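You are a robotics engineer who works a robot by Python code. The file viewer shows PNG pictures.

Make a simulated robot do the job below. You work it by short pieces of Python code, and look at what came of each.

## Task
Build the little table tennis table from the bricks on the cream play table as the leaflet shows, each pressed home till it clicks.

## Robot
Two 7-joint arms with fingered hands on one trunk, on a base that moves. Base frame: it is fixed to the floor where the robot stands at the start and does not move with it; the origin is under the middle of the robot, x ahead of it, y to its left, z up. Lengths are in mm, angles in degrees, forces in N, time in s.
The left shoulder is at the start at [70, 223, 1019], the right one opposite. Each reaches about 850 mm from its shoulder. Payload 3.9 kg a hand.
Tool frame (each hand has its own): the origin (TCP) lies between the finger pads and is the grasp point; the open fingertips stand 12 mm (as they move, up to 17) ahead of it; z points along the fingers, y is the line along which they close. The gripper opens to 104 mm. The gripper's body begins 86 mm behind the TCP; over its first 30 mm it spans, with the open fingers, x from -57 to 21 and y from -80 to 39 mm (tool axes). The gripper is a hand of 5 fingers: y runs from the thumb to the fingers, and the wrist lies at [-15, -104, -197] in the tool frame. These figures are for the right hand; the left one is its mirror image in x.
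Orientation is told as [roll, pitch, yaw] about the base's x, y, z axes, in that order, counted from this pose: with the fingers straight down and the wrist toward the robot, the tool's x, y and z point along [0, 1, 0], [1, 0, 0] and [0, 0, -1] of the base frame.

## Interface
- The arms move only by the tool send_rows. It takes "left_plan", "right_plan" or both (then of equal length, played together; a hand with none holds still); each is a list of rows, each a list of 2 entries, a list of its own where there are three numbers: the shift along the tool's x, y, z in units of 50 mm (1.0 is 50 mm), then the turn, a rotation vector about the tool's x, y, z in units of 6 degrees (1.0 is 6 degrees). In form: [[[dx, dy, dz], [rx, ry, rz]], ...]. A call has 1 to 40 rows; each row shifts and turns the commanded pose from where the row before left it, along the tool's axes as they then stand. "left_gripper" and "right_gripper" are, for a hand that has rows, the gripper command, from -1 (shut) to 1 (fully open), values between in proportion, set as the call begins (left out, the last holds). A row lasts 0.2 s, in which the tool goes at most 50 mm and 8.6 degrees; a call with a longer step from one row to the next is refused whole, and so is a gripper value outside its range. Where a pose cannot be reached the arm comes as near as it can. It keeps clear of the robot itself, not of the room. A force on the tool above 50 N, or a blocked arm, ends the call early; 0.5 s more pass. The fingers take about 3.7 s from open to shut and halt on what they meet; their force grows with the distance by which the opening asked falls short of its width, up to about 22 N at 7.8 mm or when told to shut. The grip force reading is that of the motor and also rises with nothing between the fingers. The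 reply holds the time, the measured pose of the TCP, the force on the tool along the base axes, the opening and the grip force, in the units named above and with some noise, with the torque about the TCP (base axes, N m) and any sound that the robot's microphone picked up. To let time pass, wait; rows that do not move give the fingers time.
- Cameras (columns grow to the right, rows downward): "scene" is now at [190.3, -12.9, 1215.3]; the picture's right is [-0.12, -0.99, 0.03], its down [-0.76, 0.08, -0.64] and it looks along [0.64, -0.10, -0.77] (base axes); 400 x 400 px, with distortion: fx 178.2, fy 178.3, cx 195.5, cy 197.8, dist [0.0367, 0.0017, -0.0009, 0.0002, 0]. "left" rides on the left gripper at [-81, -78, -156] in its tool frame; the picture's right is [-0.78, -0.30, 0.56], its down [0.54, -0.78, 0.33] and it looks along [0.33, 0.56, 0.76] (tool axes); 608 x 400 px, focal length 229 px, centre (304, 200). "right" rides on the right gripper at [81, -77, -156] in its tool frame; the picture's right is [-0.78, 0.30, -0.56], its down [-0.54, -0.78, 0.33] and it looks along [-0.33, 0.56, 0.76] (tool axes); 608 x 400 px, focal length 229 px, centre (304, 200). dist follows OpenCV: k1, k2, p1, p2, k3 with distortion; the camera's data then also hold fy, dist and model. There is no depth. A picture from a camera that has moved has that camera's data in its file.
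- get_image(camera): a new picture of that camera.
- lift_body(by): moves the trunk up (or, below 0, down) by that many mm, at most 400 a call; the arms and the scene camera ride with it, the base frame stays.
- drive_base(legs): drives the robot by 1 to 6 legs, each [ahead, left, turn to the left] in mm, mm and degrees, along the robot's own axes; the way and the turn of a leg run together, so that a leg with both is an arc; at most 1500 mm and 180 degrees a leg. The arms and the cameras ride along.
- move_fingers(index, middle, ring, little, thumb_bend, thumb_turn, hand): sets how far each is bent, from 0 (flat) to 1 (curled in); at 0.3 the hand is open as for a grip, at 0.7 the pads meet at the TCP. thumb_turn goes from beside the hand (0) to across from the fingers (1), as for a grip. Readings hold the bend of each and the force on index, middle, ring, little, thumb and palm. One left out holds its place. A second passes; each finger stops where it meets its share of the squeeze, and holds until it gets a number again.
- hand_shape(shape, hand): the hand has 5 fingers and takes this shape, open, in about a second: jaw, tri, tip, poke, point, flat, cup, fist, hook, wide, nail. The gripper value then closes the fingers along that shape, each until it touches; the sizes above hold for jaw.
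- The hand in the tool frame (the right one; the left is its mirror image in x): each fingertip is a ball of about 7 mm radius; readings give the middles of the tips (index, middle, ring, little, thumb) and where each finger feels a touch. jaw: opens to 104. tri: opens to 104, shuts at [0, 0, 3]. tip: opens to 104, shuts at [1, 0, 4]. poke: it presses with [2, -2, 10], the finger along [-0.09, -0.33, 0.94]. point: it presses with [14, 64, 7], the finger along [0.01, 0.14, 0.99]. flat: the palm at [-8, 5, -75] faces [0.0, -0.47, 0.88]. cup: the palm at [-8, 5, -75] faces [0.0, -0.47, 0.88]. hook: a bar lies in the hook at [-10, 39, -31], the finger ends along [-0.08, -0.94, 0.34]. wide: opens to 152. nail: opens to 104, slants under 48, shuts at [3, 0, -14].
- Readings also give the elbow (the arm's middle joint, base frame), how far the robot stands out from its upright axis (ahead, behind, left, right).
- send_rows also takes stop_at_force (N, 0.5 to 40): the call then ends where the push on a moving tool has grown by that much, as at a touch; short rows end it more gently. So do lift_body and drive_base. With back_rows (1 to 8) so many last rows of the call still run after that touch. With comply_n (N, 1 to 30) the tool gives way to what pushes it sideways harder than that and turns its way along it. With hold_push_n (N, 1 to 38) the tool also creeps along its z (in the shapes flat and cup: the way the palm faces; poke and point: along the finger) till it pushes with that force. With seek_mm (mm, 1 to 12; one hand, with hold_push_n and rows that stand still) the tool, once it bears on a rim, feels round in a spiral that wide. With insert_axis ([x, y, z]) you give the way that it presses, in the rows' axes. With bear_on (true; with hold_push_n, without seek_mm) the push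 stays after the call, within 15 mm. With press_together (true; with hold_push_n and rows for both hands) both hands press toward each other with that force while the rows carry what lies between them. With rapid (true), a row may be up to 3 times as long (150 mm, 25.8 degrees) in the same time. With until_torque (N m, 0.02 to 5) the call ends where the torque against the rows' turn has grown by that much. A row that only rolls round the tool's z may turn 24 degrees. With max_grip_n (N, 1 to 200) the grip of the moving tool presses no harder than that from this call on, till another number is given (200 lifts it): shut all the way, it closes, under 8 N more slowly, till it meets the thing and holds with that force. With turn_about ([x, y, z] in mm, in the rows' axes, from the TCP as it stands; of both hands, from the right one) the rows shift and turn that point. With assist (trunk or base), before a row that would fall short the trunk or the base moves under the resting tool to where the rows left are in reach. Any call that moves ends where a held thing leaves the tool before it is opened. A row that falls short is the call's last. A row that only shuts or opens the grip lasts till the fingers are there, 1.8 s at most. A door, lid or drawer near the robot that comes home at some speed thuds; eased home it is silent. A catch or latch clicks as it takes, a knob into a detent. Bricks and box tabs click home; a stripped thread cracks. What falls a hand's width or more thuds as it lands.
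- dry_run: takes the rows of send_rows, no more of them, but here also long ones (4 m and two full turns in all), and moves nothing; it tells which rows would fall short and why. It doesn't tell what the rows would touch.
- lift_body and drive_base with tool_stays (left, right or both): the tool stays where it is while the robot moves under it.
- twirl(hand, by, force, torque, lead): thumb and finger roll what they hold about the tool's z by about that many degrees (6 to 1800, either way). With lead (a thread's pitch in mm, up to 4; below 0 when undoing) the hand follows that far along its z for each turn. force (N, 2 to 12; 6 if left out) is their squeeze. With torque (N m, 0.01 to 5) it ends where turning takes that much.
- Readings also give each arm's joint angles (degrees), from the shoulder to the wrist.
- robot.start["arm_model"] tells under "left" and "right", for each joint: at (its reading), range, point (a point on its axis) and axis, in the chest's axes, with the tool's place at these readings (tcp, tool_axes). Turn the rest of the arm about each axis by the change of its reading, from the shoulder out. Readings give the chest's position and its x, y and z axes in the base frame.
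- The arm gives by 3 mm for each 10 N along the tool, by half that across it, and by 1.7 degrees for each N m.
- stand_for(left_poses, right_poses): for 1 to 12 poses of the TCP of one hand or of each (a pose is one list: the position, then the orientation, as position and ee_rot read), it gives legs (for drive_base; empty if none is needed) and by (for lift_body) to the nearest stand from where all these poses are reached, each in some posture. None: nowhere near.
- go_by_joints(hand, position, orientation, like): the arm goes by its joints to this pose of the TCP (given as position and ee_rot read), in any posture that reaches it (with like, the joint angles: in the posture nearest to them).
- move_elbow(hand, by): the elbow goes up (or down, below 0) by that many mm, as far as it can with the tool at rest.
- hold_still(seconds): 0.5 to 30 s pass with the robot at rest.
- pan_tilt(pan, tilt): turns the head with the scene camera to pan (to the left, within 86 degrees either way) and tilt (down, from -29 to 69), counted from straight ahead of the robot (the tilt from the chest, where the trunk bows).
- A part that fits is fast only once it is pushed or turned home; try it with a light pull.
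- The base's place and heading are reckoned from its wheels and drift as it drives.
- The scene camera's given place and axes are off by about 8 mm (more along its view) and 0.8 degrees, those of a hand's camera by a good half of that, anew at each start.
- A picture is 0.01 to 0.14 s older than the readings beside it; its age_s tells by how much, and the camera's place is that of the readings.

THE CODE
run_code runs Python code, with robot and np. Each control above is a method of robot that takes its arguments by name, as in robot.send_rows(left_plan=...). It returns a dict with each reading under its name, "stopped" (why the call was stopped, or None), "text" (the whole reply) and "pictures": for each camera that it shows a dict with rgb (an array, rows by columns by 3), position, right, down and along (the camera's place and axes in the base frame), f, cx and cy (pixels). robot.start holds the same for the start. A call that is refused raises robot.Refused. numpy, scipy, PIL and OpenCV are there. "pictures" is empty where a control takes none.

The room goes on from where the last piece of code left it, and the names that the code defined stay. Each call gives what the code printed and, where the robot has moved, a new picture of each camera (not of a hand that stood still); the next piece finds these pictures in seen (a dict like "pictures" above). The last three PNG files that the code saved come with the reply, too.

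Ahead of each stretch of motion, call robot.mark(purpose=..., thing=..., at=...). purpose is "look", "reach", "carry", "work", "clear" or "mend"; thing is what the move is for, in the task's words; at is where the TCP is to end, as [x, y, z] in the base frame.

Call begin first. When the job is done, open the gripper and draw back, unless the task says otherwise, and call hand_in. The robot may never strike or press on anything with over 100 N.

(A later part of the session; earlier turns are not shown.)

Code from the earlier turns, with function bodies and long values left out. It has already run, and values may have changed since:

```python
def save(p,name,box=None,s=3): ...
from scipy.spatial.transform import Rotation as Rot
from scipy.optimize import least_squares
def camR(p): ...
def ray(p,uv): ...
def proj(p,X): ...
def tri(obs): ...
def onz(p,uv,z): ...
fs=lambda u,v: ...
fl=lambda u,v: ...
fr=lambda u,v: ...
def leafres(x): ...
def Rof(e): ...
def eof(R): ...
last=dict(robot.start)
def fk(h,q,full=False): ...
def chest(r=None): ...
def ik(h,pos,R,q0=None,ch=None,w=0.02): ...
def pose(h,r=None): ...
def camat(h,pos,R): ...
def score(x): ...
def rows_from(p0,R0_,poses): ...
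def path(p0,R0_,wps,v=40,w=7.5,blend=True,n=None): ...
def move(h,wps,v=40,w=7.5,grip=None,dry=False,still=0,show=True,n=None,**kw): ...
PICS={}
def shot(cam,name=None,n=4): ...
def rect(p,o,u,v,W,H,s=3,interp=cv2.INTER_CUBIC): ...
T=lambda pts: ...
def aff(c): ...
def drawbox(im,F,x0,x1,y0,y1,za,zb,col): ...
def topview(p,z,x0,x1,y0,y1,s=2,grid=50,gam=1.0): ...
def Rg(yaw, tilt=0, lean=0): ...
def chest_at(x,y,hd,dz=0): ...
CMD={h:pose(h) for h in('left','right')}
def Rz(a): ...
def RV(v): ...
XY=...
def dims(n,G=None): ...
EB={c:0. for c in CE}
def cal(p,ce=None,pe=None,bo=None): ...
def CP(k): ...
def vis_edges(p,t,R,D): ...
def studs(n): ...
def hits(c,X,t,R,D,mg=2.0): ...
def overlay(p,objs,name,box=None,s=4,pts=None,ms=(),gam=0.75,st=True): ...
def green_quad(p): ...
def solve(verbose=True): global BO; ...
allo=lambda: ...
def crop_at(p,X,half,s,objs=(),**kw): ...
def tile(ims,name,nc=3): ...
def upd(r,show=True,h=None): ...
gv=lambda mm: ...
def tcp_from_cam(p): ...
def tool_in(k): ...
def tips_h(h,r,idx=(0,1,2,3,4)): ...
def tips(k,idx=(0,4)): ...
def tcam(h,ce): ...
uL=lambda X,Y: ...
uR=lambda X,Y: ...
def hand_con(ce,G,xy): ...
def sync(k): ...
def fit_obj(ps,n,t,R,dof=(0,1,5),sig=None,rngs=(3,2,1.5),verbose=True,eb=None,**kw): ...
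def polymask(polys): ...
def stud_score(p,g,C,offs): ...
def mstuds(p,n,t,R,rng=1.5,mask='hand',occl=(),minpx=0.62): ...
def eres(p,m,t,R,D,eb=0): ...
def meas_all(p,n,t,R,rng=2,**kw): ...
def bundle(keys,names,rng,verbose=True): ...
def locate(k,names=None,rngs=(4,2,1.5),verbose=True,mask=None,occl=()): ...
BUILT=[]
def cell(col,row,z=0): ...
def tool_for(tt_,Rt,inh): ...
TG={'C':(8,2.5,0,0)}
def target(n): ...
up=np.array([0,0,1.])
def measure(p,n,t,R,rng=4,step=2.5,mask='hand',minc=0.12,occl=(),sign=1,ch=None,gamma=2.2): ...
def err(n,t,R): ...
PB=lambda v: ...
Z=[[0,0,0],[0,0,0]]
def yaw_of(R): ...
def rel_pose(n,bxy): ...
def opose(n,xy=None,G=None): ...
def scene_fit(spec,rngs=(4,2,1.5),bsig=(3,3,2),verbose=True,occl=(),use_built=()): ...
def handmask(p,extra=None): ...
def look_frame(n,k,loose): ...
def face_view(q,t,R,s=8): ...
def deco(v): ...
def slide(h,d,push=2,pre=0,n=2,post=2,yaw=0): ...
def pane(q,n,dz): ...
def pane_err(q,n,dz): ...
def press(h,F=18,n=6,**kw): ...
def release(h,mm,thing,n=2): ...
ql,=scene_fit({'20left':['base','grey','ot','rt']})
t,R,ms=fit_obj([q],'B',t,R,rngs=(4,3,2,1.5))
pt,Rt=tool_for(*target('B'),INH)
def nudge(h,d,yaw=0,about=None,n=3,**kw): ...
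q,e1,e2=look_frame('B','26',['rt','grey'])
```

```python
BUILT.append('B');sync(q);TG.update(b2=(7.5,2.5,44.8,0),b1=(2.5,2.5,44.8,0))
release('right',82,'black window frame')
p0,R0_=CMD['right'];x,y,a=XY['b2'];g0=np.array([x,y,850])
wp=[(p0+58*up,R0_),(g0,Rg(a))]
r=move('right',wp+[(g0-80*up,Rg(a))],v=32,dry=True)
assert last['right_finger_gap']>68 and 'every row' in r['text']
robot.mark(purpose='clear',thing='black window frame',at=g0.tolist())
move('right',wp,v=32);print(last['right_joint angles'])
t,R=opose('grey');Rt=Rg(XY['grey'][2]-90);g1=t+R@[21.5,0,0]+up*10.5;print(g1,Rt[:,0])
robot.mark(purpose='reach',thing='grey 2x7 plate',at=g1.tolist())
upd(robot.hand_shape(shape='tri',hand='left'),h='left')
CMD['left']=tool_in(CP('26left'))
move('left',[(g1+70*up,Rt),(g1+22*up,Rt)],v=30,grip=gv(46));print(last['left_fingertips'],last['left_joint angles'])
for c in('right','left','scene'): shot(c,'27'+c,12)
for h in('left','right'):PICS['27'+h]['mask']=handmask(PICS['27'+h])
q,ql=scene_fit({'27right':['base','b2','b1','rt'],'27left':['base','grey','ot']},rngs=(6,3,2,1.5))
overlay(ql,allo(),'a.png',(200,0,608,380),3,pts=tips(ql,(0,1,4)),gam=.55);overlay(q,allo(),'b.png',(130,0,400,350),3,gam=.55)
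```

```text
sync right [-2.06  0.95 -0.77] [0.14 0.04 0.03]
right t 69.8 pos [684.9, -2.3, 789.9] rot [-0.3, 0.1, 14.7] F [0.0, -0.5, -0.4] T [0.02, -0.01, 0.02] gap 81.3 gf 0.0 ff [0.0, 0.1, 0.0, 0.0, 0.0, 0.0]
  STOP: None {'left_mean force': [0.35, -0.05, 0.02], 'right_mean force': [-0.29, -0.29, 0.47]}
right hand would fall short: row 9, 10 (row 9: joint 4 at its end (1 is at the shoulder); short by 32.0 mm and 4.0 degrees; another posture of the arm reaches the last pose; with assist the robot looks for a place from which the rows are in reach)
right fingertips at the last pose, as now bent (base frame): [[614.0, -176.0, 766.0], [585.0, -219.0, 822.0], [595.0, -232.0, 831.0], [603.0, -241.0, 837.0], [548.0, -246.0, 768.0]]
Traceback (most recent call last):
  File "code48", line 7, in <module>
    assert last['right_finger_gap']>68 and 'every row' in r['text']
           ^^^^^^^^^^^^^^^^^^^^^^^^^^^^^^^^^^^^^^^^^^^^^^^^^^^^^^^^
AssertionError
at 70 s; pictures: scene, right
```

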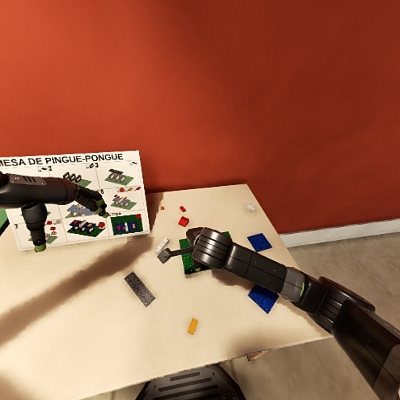

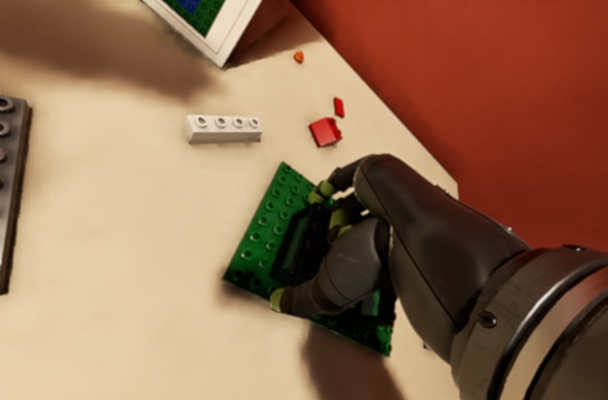

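```python
g0=np.array([x,y,800])
wp=[(p0+58*up,R0_),(np.array([635,-150,845]),Rg(35)),(g0,Rg(a))]
r=move('right',wp+[(g0-30*up,Rg(a))],v=32,dry=True)
assert 'every row' in r['text']
robot.mark(purpose='clear',thing='black window frame',at=g0.tolist())
move('right',wp,v=32);print(last['right_joint angles'])
t,R=opose('grey');Rt=Rg(XY['grey'][2]-90);g1=t+R@[21.5,0,0]+up*10.5;print(g1,Rt[:,0])
robot.mark(purpose='reach',thing='grey 2x7 plate',at=g1.tolist())
upd(robot.hand_shape(shape='tri',hand='left'),h='left')
CMD['left']=tool_in(CP('26left'))
move('left',[(g1+70*up,Rt),(g1+22*up,Rt)],v=30,grip=gv(46));print(last['left_fingertips'],last['left_joint angles'])
for c in('right','left','scene'): shot(c,'27'+c,12)
for h in('left','right'):PICS['27'+h]['mask']=handmask(PICS['27'+h])
q,ql=scene_fit({'27right':['base','b2','b1','rt'],'27left':['base','grey','ot']},rngs=(6,3,2,1.5))
overlay(ql,allo(),'a.png',(200,0,608,380),3,pts=tips(ql,(0,1,4)),gam=.55);overlay(q,allo(),'b.png',(130,0,400,350),3,gam=.55)
```

```text
every row is in reach
right fingertips at the last pose, as now bent (base frame): [[615.0, -176.0, 766.0], [585.0, -219.0, 822.0], [595.0, -232.0, 831.0], [603.0, -241.0, 837.0], [548.0, -246.0, 768.0]]
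right t 73.0 pos [577.7, -209.8, 797.7] rot [-0.1, 0.3, 46.4] F [0.2, -0.4, -0.2] T [0.0, -0.02, -0.02] gap 81.7 gf 0.2 ff [0.0, 0.0, 0.1, 0.0, 0.0, 0.0]
[7.6, 87.2, -34.4, 141.4, 43.9, -39.6, 30.7]
[596.99 170.55 770.58] [0.66 0.75 0.  ]
left t 73.9 pos [600.7, 238.0, 1021.2] rot [0.2, 0.2, -41.2] F [-0.4, 0.4, -0.5] T [0.0, 0.01, 0.01] gap 102.1 gf 0.1 ff [0.0, 0.0, 0.1, 0.0, 0.0, 0.0]
left t 76.3 pos [597.5, 171.1, 792.5] rot [0.2, 0.2, -41.2] F [-0.3, 0.9, -0.9] T [0.0, 0.0, -0.01] gap 45.7 gf 0.1 ff [0.1, 0.0, 0.0, 0.0, 0.1, 0.1]
[[-9.1, 29.9, 3.9], [9.2, 29.6, 2.4], [24.9, -7.3, -54.9], [36.5, -7.5, -61.6], [0.2, -30.5, 3.4]] [41.5, 52.3, -54.7, 126.2, 52.3, -62.4, 12.0]
base [714.04 -53.55  14.55] moved [-0.3  -0.29 -0.25] {'27right': [-0.1, -1.45, -1.05, -0.07, -0.07, -0.01], '27left': [-1.2, -0.31, 0.75, -0.07, -0.12, -0.08]} {'27right:base': 50, '27right:b2': 115, '27right:rt': 8, '27left:base': 79, '27left:grey': 84, '27left:ot': 65} med 0.11
at 76 s; pictures: scene, right, left, a.png, b.png
```

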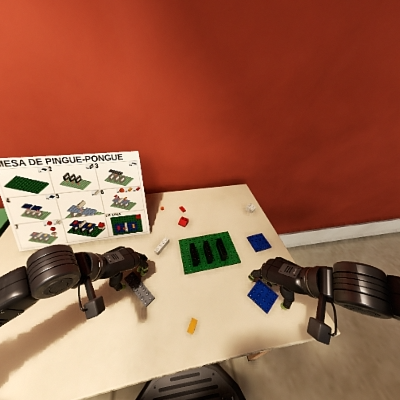

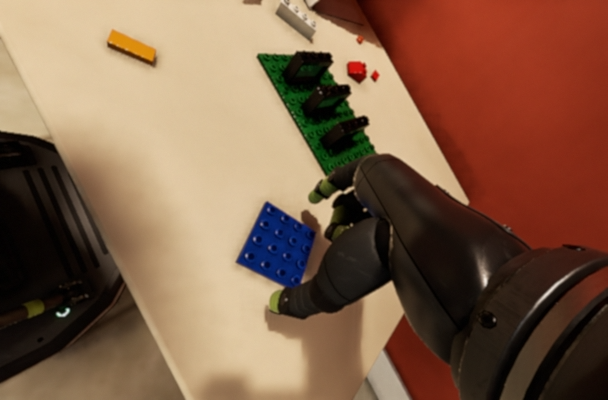

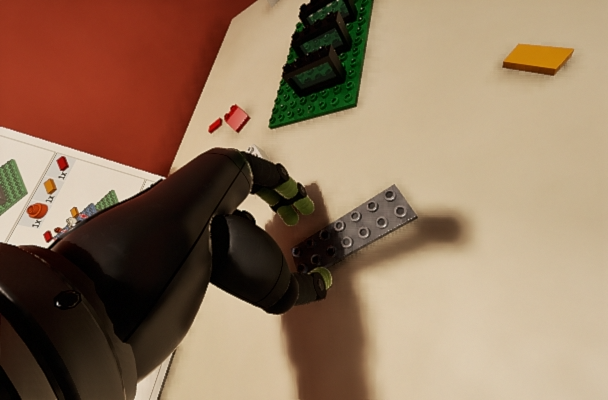

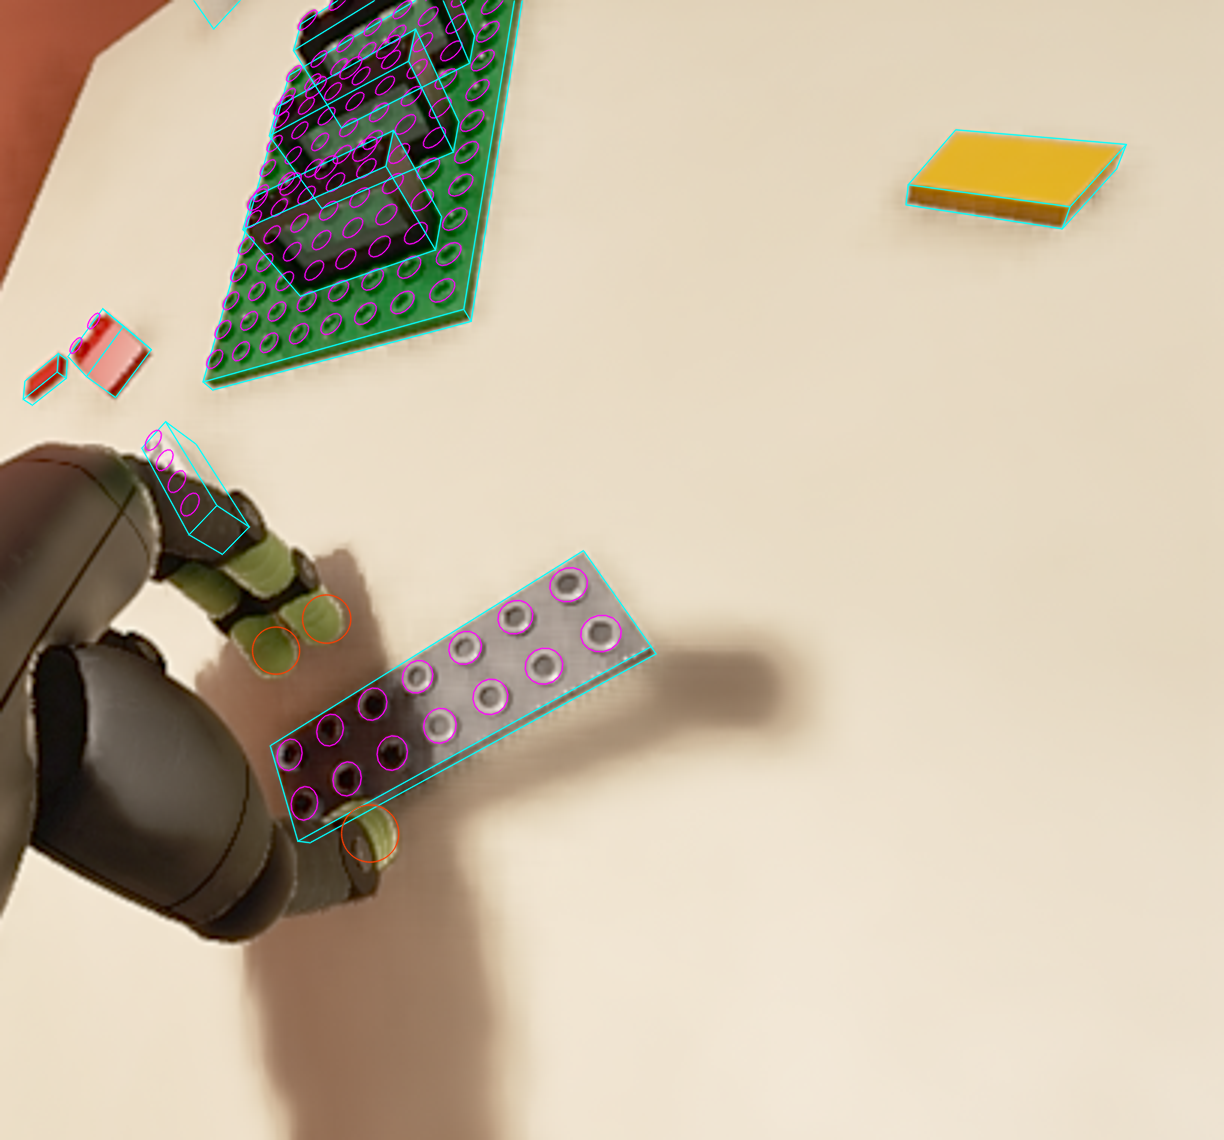

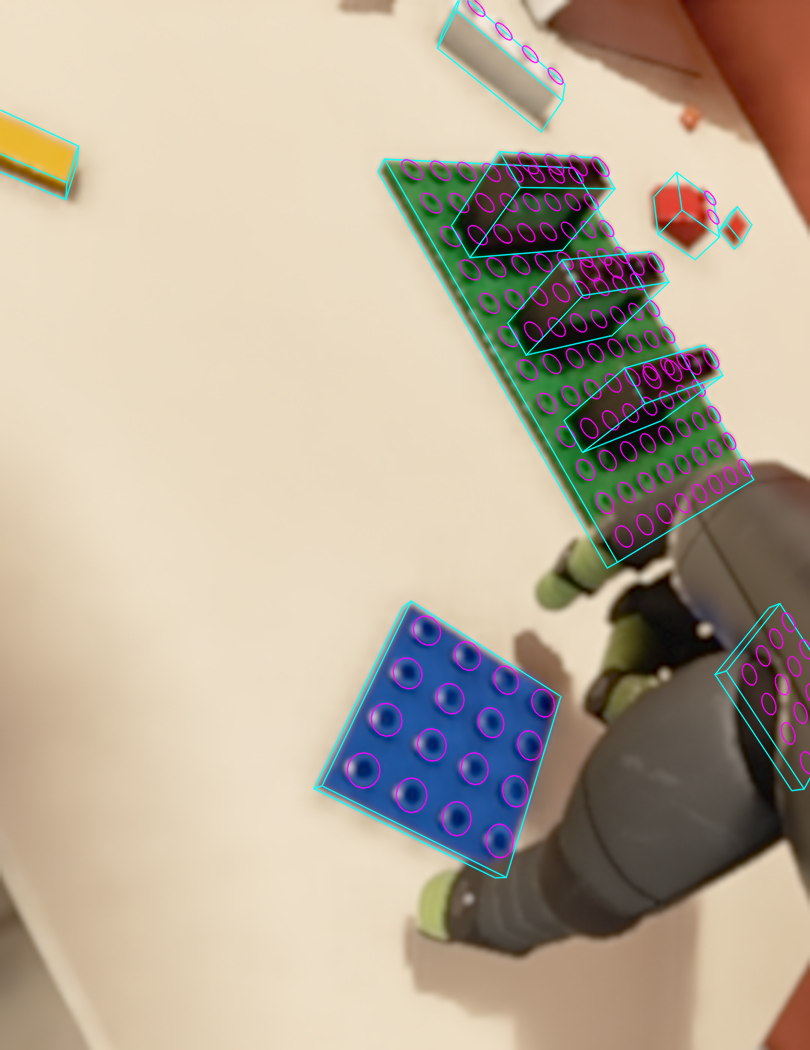

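```python
sync(ql);t,R=opose('grey');g1=t+R@[24,0,0]+up*10.5
move('left',[(g1+5*up,Rt)],v=10)
r=press('left',2.5,2)
shot('left','28left',12);PICS['28left']['mask']=handmask(PICS['28left']);ql=locate('28left',['base','grey','ot']);tt,RR=tool_in(ql);print(tt,RR.T@(t-tt),last['left_fingertips'])
```

```text
sync left [ 0.03 -0.08 -1.16] [-0.06 -0.1  -0.34]
left t 77.1 pos [600.3, 174.3, 778.3] rot [0.3, 0.1, -40.5] F [0.5, -0.1, -0.7] T [-0.03, 0.01, 0.01] gap 45.7 gf 0.0 ff [0.0, 0.0, 0.0, 0.0, 0.1, 0.0]
left t 77.9 pos [599.4, 174.6, 775.7] rot [0.3, 0.1, -40.5] F [0.6, -0.9, 0.0] T [0.01, -0.03, -0.01] gap 45.7 gf 0.0 ff [0.2, 0.1, 0.1, 0.0, 0.0, 0.0]
  STOP: None {'left_mean force': [0.03, 0.39, -0.13], 'right_mean force': [-0.14, -0.59, 0.02]}
28left pe [-0.73 -0.93 -0.86  0.03 -0.06 -0.09] {'base': 74, 'grey': 85, 'ot': 74} med 0.12
[599.21 173.03 775.12] [-24.84  -0.15  15.03] [[-9.1, 29.9, 3.9], [9.2, 29.6, 2.4], [24.9, -7.3, -54.9], [36.5, -7.5, -61.6], [0.2, -30.5, 3.4]]
at 78 s; pictures: scene, left
```

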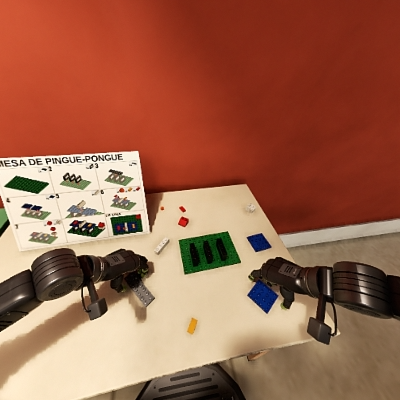

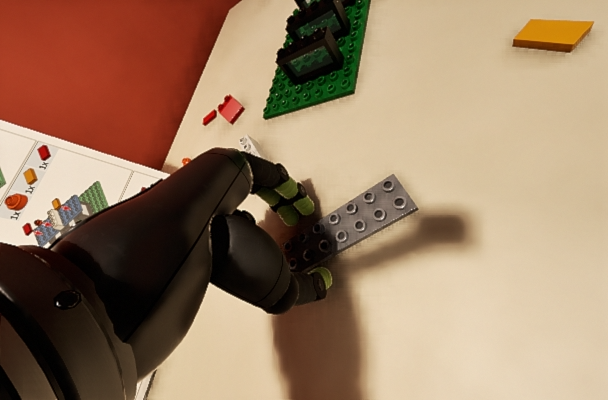

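```python
r=press('left',2.5,5)
shot('left','29left',12);PICS['29left']['mask']=handmask(PICS['29left']);ql=locate('29left',['base','grey','ot']);tt,RR=tool_in(ql);print(tt,RR.T@(t-tt),last['left_fingertips'])
assert max(last['left_finger forces'])>0.5
r=press('left',2,7,left_gripper=-1);print(last['left_fingertips'])
shot('left','30left',12);PICS['30left']['mask']=handmask(PICS['30left']);ql=locate('30left',['base','ot']);tt,RR=tool_in(ql)
def fit_part(ps,n,t,R,dof=(0,1,5),sig=None,rngs=(4,2,1.5),verbose=True,edges=True,**kw):
    D=dims(n);dof=list(dof);t=np.array(t,float);x=np.zeros(len(dof));mid=np.array([0,0,D[2]/2]);sg=np.array([5,5,5,5,5,5.] if sig is None else sig)[dof]
    def P_(x):
        f=np.zeros(6);f[dof]=x;R2=RV(f[3:])@R;return t+R@mid+f[:3]-R2@mid,R2
    for rg in rngs:
        ms=[meas_all(p,n,*P_(x),rng=rg,**kw) for p in ps]
        if not edges:ms=[m[m[:,5:7].max(1)>1.00005] for m in ms]
        def res(x):
            e=np.concatenate([eres(p,m,*P_(x),D,EB[p['cam']]) for p,m in zip(ps,ms)])/(.3*max(1,rg/2))
            return np.r_[np.sign(e)*np.sqrt(2*np.log1p(e*e/2)),x/sg]
        o=least_squares(res,x);x=o.x
    if verbose:print(n,'d',x,'sd',np.sqrt(np.diag(np.linalg.inv(o.jac.T@o.jac))),'n',[len(m) for m in ms],'med',round(float(np.median(np.abs(o.fun))*.3),2))
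    return (*P_(x),ms)
t,R,ms=fit_part([ql],'grey',*opose('grey'),dof=range(6),sig=[4,4,1,2,2,4]);INH=(RR.T@(t-tt),RR.T@R);print(INH[0])
overlay(ql,[('grey',t,R)],'a.png',(260,150,440,320),6,pts=tips(ql,(0,1,4)),gam=.55,ms=ms)
```

```text
left t 79.2 pos [599.4, 173.9, 770.2] rot [0.3, 0.0, -40.5] F [0.1, 0.5, 1.7] T [-0.01, -0.03, 0.01] gap 45.6 gf 0.1 ff [1.5, 0.0, 0.0, 0.1, 0.0, 0.0]
  STOP: None {'left_mean force': [-0.13, -0.27, 0.08], 'left_touch': [[-13.5, 31.4, 11.8], None, None, None, None], 'right_mean force': [-0.01, 0.0, -0.01]}
29left pe [ 0.09  0.39 -1.17 -0.03 -0.06 -0.02] {'base': 72, 'grey': 83, 'ot': 74} med 0.11
[598.84 172.66 770.74] [-24.33  -0.11  10.62] [[-9.1, 29.9, 3.9], [9.2, 29.6, 2.4], [24.9, -7.3, -54.9], [36.5, -7.5, -61.6], [0.2, -30.5, 3.4]]
left t 81.7 pos [599.3, 174.1, 772.6] rot [0.4, 0.1, -40.5] F [0.3, 0.9, 2.4] T [0.02, 0.0, -0.04] gap 27.7 gf 4.5 ff [1.6, 1.6, 0.1, 0.0, 4.3, 0.0]
  STOP: None {'left_mean force': [-0.59, -0.2, 2.76], 'left_touch': [[-9.1, 14.6, 5.7], [9.1, 14.2, 6.8], None, None, [-0.2, -16.9, 7.5]], 'right_mean force': [0.12, -0.1, 0.05]}
[[-8.6, 19.1, 3.6], [9.2, 18.5, 2.8], [24.8, -5.6, -59.4], [35.8, -8.1, -64.9], [0.4, -21.8, 3.0]]
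30left pe [-0.07  0.11 -0.5   0.02 -0.07 -0.07] {'base': 72, 'ot': 74} med 0.11
grey d [-2.05  2.06  0.88  1.26  0.82 -0.02] sd [0.12 0.1  0.33 0.41 0.45 0.19] n [77] med 0.1
[-24.53  -2.46  10.64]
at 82 s; pictures: scene, left, a.png
```

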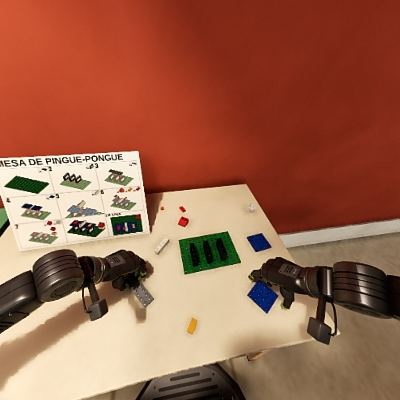

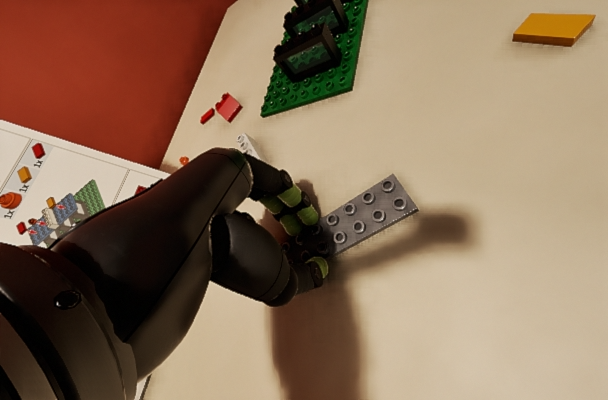

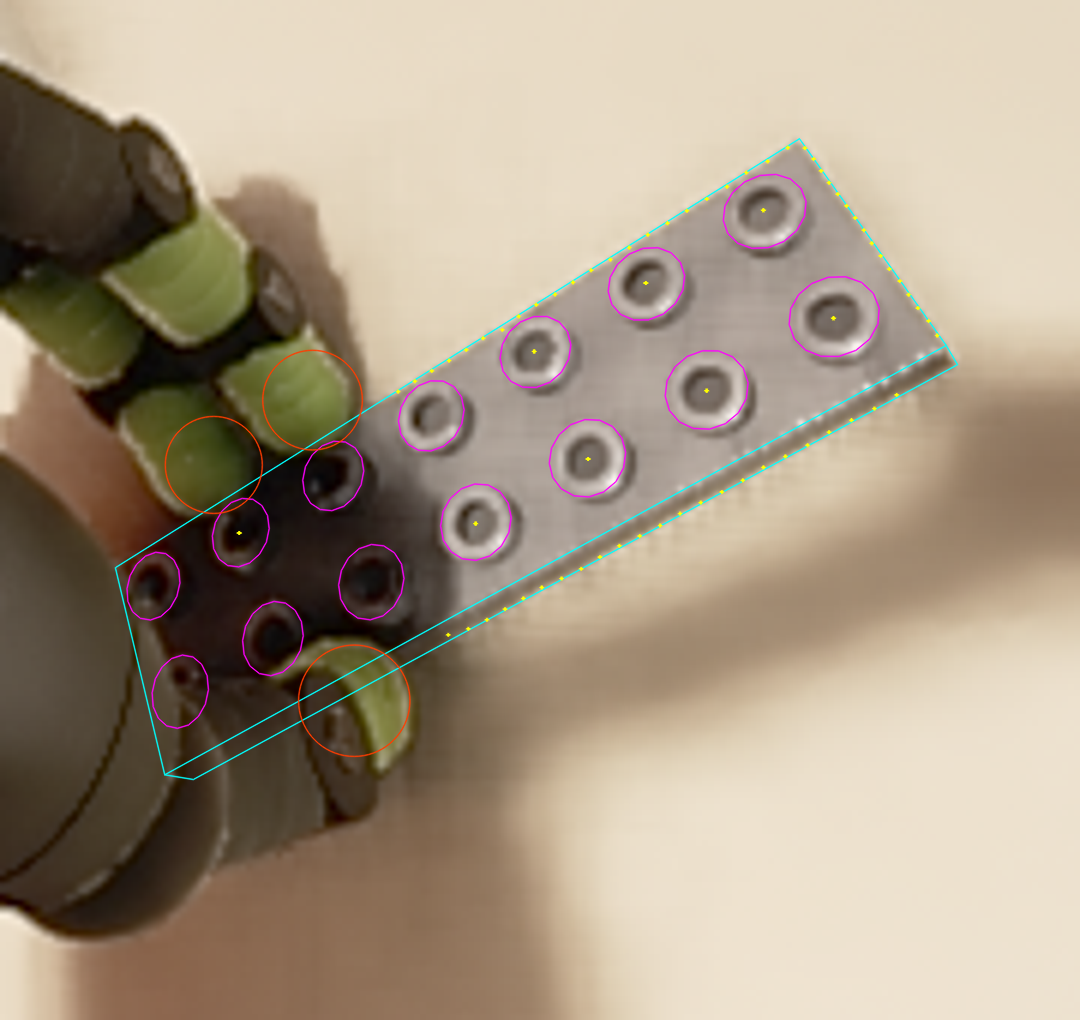

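```python
sync(ql);p0,R0_=CMD['left']
robot.mark(purpose='carry',thing='grey 2x7 plate',at=tool_for(*target('grey'),INH)[0].tolist())
move('left',[(p0+12*up,R0_)],v=6)
shot('left','31left',12);PICS['31left']['mask']=handmask(PICS['31left']);ql=locate('31left',['base','ot']);tt,RR=tool_in(ql)
t,R,ms=fit_part([ql],'grey',tt+RR@INH[0],RR@INH[1],dof=range(6),sig=[4,4,4,5,5,4]);print(RR.T@(t-tt),t)
overlay(ql,[('grey',t,R)],'a.png',(260,150,440,320),5,pts=tips(ql,(0,1,4)),gam=.55,ms=ms)
```

```text
sync left [-0.63 -0.72 -0.95] [-0.25  0.12 -0.3 ]
left t 82.7 pos [600.8, 174.7, 784.3] rot [0.3, 0.1, -40.5] F [-0.6, -0.2, 0.0] T [-0.02, -0.02, -0.02] gap 18.8 gf 0.1 ff [0.1, 0.1, 0.0, 0.0, 0.0, 0.1]
  STOP: stopped in row 3 (left hand): the held thing left the tool; the commanded pose is now the measured one {'stopped in row 3 (left hand)': 'the held thing left the tool; the commanded pose is now the measured one'}
31left pe [-1.3   0.37 -0.32  0.02 -0.05 -0.12] {'base': 76, 'ot': 71} med 0.12
grey d [ 1.58 -1.6  -5.21  4.2   6.6  -0.7 ] sd [0.23 0.22 0.59 1.35 1.33 0.35] n [29] med 0.12
[-24.77  -0.65  15.8 ] [582.88 155.5  767.27]
at 83 s; pictures: scene, left, a.png
```

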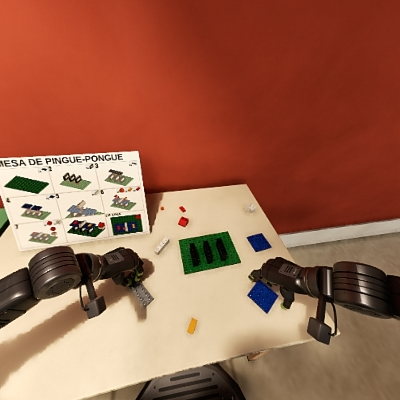

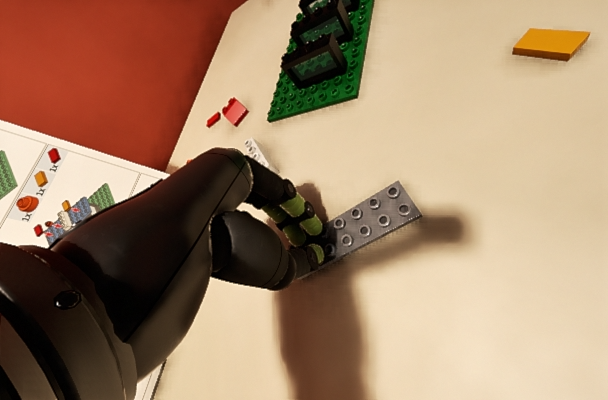

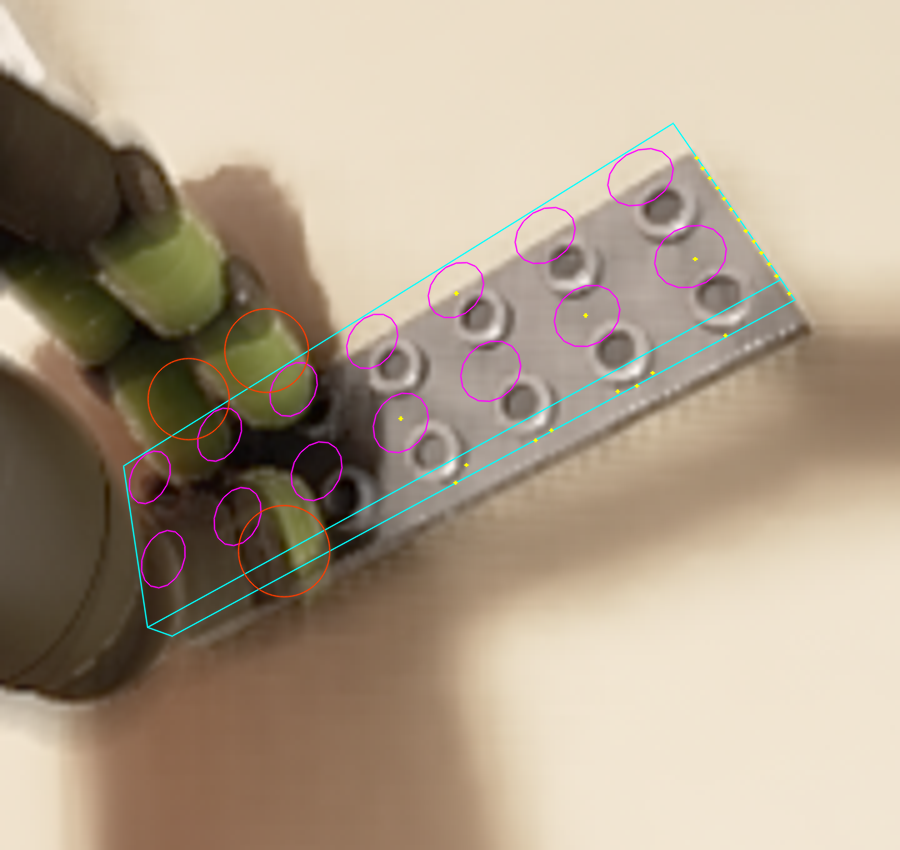

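```python
sync(ql);p0,R0_=CMD['left']
robot.mark(purpose='mend',thing='grey 2x7 plate',at=(p0-15*up).tolist())
move('left',[(p0+7*up,R0_)],n=1,grip=gv(42))
upd(robot.hand_shape(shape='nail',hand='left'),h='left');print(last['left_fingertips'],last['left_bend'])
upd(robot.send_rows(left_plan=[Z]*2,left_gripper=gv(42)),h='left');print(last['left_fingertips'],last['left_bend'])
for c in('right','left','scene'): shot(c,'32'+c,12)
PICS['32left']['mask']=handmask(PICS['32left']);ql=locate('32left',['base','ot']);tt,RR=tool_in(ql)
t,R=opose('grey');t,R,ms=fit_part([ql],'grey',t+[-1.5,1.5,0],R,rngs=(5,3,2,1.5));print(RR.T@(t-tt),t,yaw_of(R))
overlay(ql,[('grey',t,R)],'a.png',(240,150,440,330),5,pts=tips(ql,(0,4)),gam=.5,ms=ms)
```

```text
sync left [-1.25 -0.9  -1.18] [-0.2   0.05 -0.29]
left t 84.5 pos [600.2, 175.5, 788.8] rot [0.3, 0.1, -40.5] F [0.4, 0.0, 0.2] T [-0.03, 0.0, -0.03] gap 38.6 gf 0.1 ff [0.0, 0.0, 0.1, 0.1, 0.1, 0.0]
left t 85.4 pos [600.2, 175.5, 788.8] rot [0.3, 0.1, -40.5] F [-0.7, 1.1, 0.8] T [-0.04, -0.03, 0.02] gap 98.4 gf 0.1 ff [0.1, 0.0, 0.0, 0.1, 0.0, 0.0]
[[-1.5, 57.5, 3.1], [8.8, -4.8, -44.9], [24.2, -7.3, -56.5], [36.1, -7.9, -61.6], [0.3, -59.2, 2.3]] [0.31, 0.92, 0.95, 0.96, 0.33, 0.97]
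left t 87.2 pos [600.2, 175.5, 788.8] rot [0.3, 0.1, -40.5] F [1.3, 0.1, 0.1] T [0.0, 0.0, -0.02] gap 42.4 gf 0.0 ff [0.1, 0.1, 0.0, 0.0, 0.0, 0.0]
  STOP: None {'left_mean force': [0.01, 0.07, -0.06], 'right_mean force': [0.01, -0.15, 0.09]}
[[-0.9, 27.8, -13.6], [10.1, -3.7, -48.4], [24.2, -7.3, -56.5], [36.5, -7.8, -60.9], [-1.3, -29.0, -14.3]] [0.63, 0.93, 0.95, 0.96, 0.42, 1.0]
32left pe [-2.05 -0.37 -0.68  0.02  0.04 -0.13] {'base': 78, 'ot': 68} med 0.12
grey d [ 0.45  0.74 -0.91] sd [0.05 0.05 0.1 ] n [80] med 0.12
[-25.11  -1.88  28.32] [581.84 156.55 760.08] 48.1101336937128
at 87 s; pictures: scene, left, a.png
```

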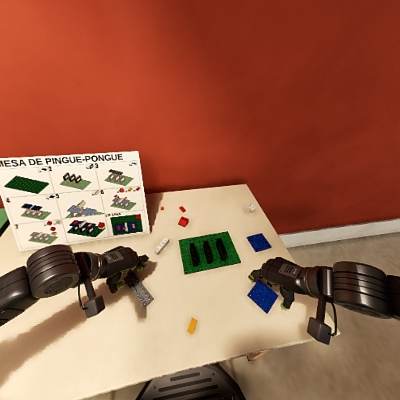

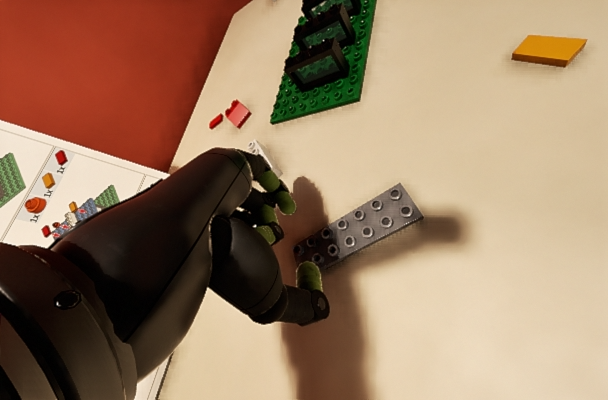

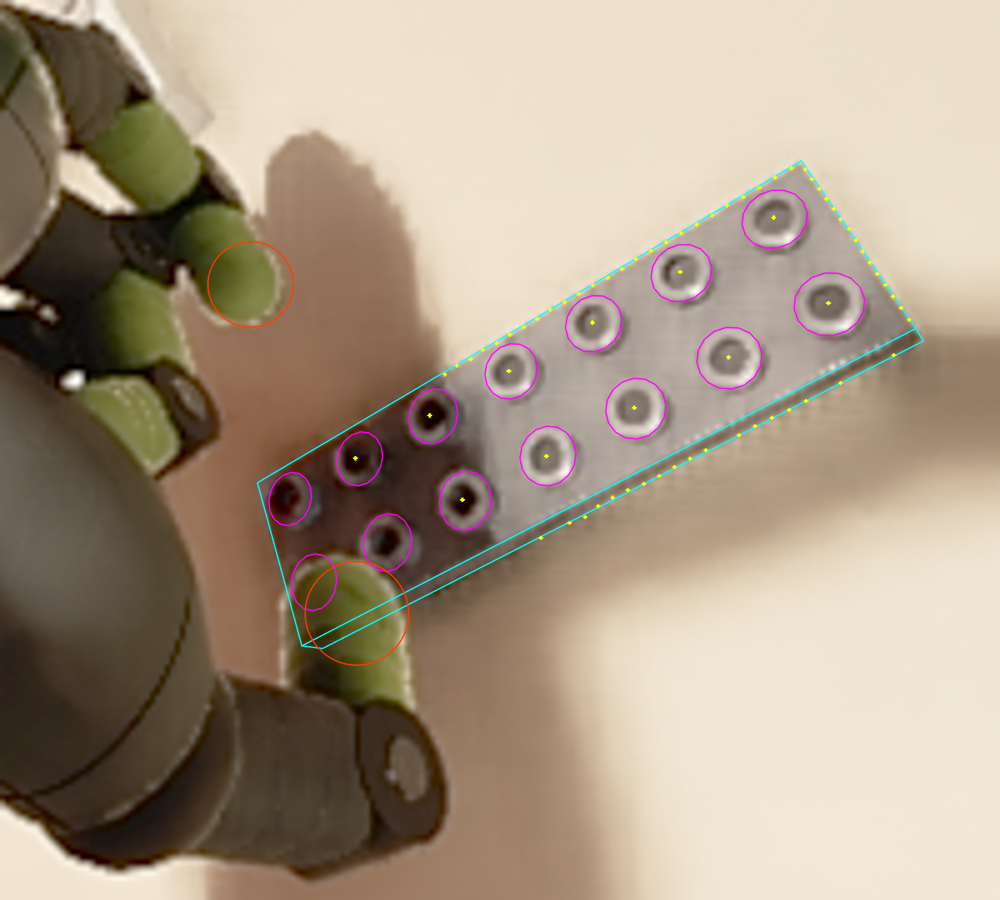

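```python
XY['grey']=np.array([t[0],t[1],yaw_of(R)]);sync(ql);Rt=Rg(yaw_of(R)-90)
g1=t+R@[14,0,0]-Rt@[-1.1,-0.6,0]
move('left',[(g1+10*up,Rt),(g1-1.5*up,Rt)],v=12)
shot('left','33left',12);PICS['33left']['mask']=handmask(PICS['33left']);ql=locate('33left',['base','ot','grey']);tt,RR=tool_in(ql);o=RR.T@(t-tt);print(o)
overlay(ql,[('grey',t,R)],'a.png',(240,130,440,330),4,pts=tips(ql,(0,4)),gam=.5)
r=upd(robot.send_rows(left_plan=[[[(o[0]+15.1)/50,(o[1]+0.6)/50,0],[0,0,0]]]+[Z]*4,hold_push_n=3),h='left')
shot('left','34left',12);PICS['34left']['mask']=handmask(PICS['34left']);ql=locate('34left',['base','ot','grey']);tt,RR=tool_in(ql);print(RR.T@(t-tt),last['left_fingertips'])
```

```text
sync left [ 0.11  0.51 -1.7 ] [-0.07  0.02 -0.04]
left t 88.4 pos [594.8, 168.6, 760.2] rot [0.4, 0.1, -41.6] F [-1.0, 0.1, -0.2] T [-0.04, -0.01, -0.02] gap 42.4 gf 0.1 ff [0.0, 0.0, 0.1, 0.0, 0.1, 0.0]
33left pe [-0.9  -0.6  -1.02 -0.05 -0.08 -0.12] {'base': 69, 'ot': 76, 'grey': 74} med 0.11
[-15.41  -1.69  -0.44]
left t 90.0 pos [593.4, 167.7, 753.8] rot [0.4, 0.1, -41.6] F [-0.4, 0.3, 0.6] T [-0.01, -0.04, 0.02] gap 42.4 gf 0.1 ff [0.0, 0.1, 0.0, 0.0, 0.0, 0.0]
  STOP: None {'left_mean force': [-0.11, 0.09, 0.08], 'right_mean force': [-0.09, 0.04, -0.05]}
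34left pe [-0.82  0.07 -0.67 -0.03 -0.09 -0.15] {'base': 66, 'ot': 45, 'grey': 70} med 0.11
[-14.85  -0.79  -6.94] [[-0.9, 27.8, -13.6], [10.1, -3.7, -48.4], [24.2, -7.3, -56.5], [36.5, -7.8, -60.9], [-1.3, -29.0, -14.3]]
at 90 s; pictures: scene, left, a.png
```

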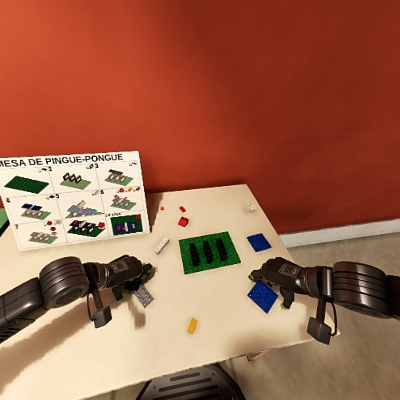

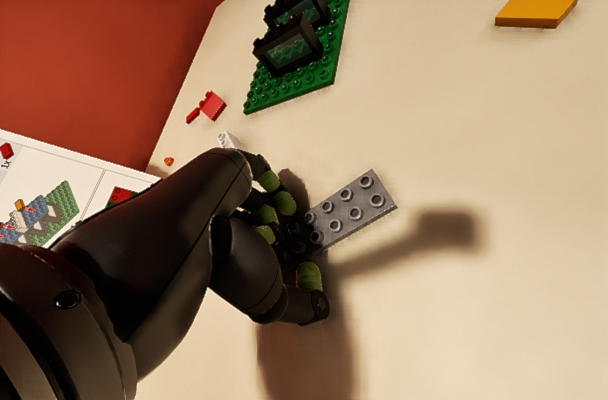

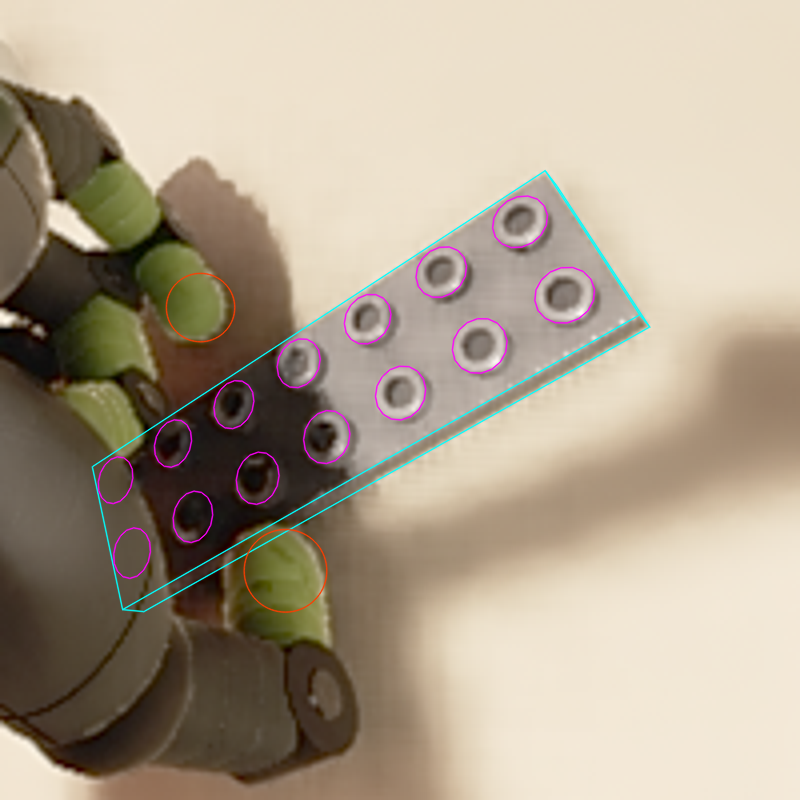

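```python
r=press('left',3,3)
assert max(last['left_finger forces'])>0.5
r=press('left',3,8,left_gripper=-1,max_grip_n=5);print(last['left_fingertips'])
shot('left','35left',12);PICS['35left']['mask']=handmask(PICS['35left']);ql=locate('35left',['base','ot']);tt,RR=tool_in(ql)
t,R,ms=fit_part([ql],'grey',*opose('grey'),dof=range(6),sig=[4,4,1,2,2,4]);INH=(RR.T@(t-tt),RR.T@R);print(INH[0],tt)
overlay(ql,[('grey',t,R)],'a.png',(240,130,440,330),5,pts=tips(ql,(0,4)),gam=.5,ms=ms)
```

```text
left t 90.8 pos [593.3, 167.4, 753.5] rot [0.4, 0.0, -41.6] F [-0.3, 0.0, 4.7] T [-0.05, -0.04, -0.02] gap 42.7 gf 0.2 ff [3.4, 0.0, 0.0, 0.1, 1.2, 0.1]
  STOP: None {'left_mean force': [0.11, 0.14, 1.11], 'left_touch': [[-5.0, 25.2, -7.0], None, None, None, [1.8, -24.0, -7.4]], 'right_mean force': [-0.19, 0.12, -0.07]}
left t 93.4 pos [593.3, 167.7, 753.4] rot [0.4, 0.1, -41.6] F [0.5, 1.3, 3.3] T [-0.05, -0.03, 0.01] gap 27.3 gf 5.4 ff [8.0, 0.0, 0.0, 0.1, 6.6, 0.1]
  STOP: None {'left_mean force': [0.11, 0.6, 3.35], 'left_touch': [[-3.0, 15.9, -10.4], None, None, None, [0.0, -16.3, -10.1]], 'right_mean force': [-0.08, 0.07, 0.02]}
[[-1.7, 19.9, -14.2], [8.7, -1.9, -56.7], [25.6, -6.6, -63.3], [37.0, -5.7, -68.8], [-1.5, -21.6, -15.4]]
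35left pe [-0.61 -0.39 -0.42  0.02 -0.05 -0.03] {'base': 65, 'ot': 43} med 0.1
grey d [-0.76 -0.07  0.76  1.06  1.01 -0.37] sd [0.18 0.13 0.41 0.43 0.39 0.21] n [66] med 0.08
[-15.69  -1.29  -9.04] [592.47 167.4  751.87]
at 93 s; pictures: scene, left, a.png
```

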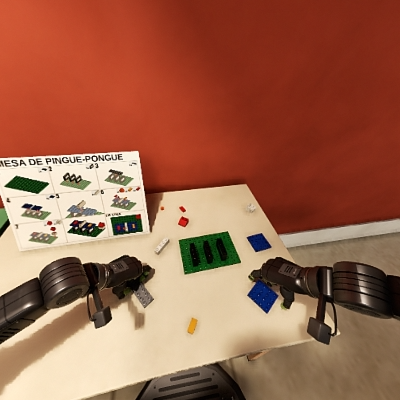

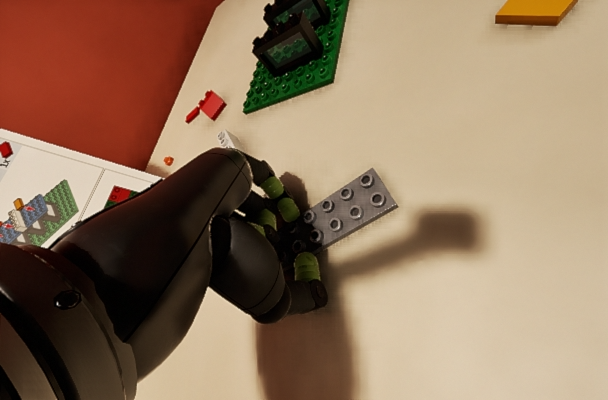

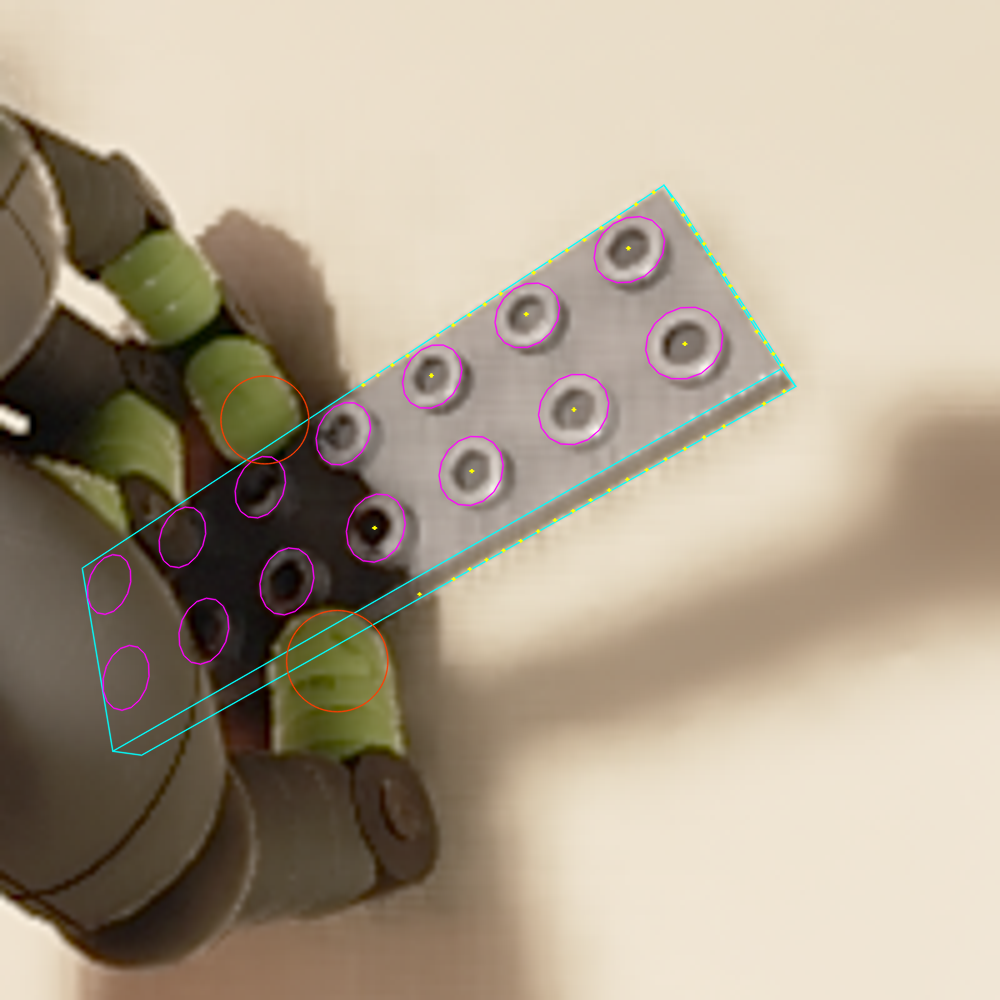

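```python
sync(ql);p0,R0_=CMD['left']
robot.mark(purpose='carry',thing='grey 2x7 plate',at=tool_for(*target('grey'),INH)[0].tolist())
r=move('left',[(p0+24*up,R0_)],v=8)
shot('left','36left',12);PICS['36left']['mask']=handmask(PICS['36left']);ql=locate('36left',['base','ot']);tt,RR=tool_in(ql)
t,R,ms=fit_part([ql],'grey',tt+RR@INH[0],RR@INH[1],dof=range(6),sig=[4,4,2,5,5,4]);print(RR.T@(t-tt),t,Rot.from_matrix(Rz(-yaw_of(R))@R).as_rotvec()*57.3)
overlay(ql,[('grey',t,R)],'a.png',(240,130,440,330),4,pts=tips(ql,(0,4)),gam=.55,ms=ms)
```

```text
sync left [-0.83 -0.3  -1.53] [-0.25 -0.05 -0.16]
left t 94.7 pos [591.3, 166.5, 776.4] rot [0.3, 0.1, -41.6] F [0.1, 0.0, 0.4] T [0.01, -0.01, -0.01] gap 27.0 gf 4.8 ff [4.7, 0.0, 0.1, 0.0, 4.5, 0.1]
  STOP: None {'left_touch': [[0.0, 15.7, -10.1], None, None, None, [0.2, -16.9, -9.7]]}
36left pe [-0.43  0.66 -0.06  0.05 -0.08 -0.08] {'base': 74, 'ot': 68} med 0.11
grey d [ 0.15 -0.12 -2.28  3.79 -3.13  0.26] sd [0.23 0.17 0.48 0.46 0.53 0.25] n [46] med 0.1
[-15.42  -1.11  -6.78] [580.76 155.43 782.39] [ 1.85 -5.    0.08]
at 95 s; pictures: scene, left, a.png
```

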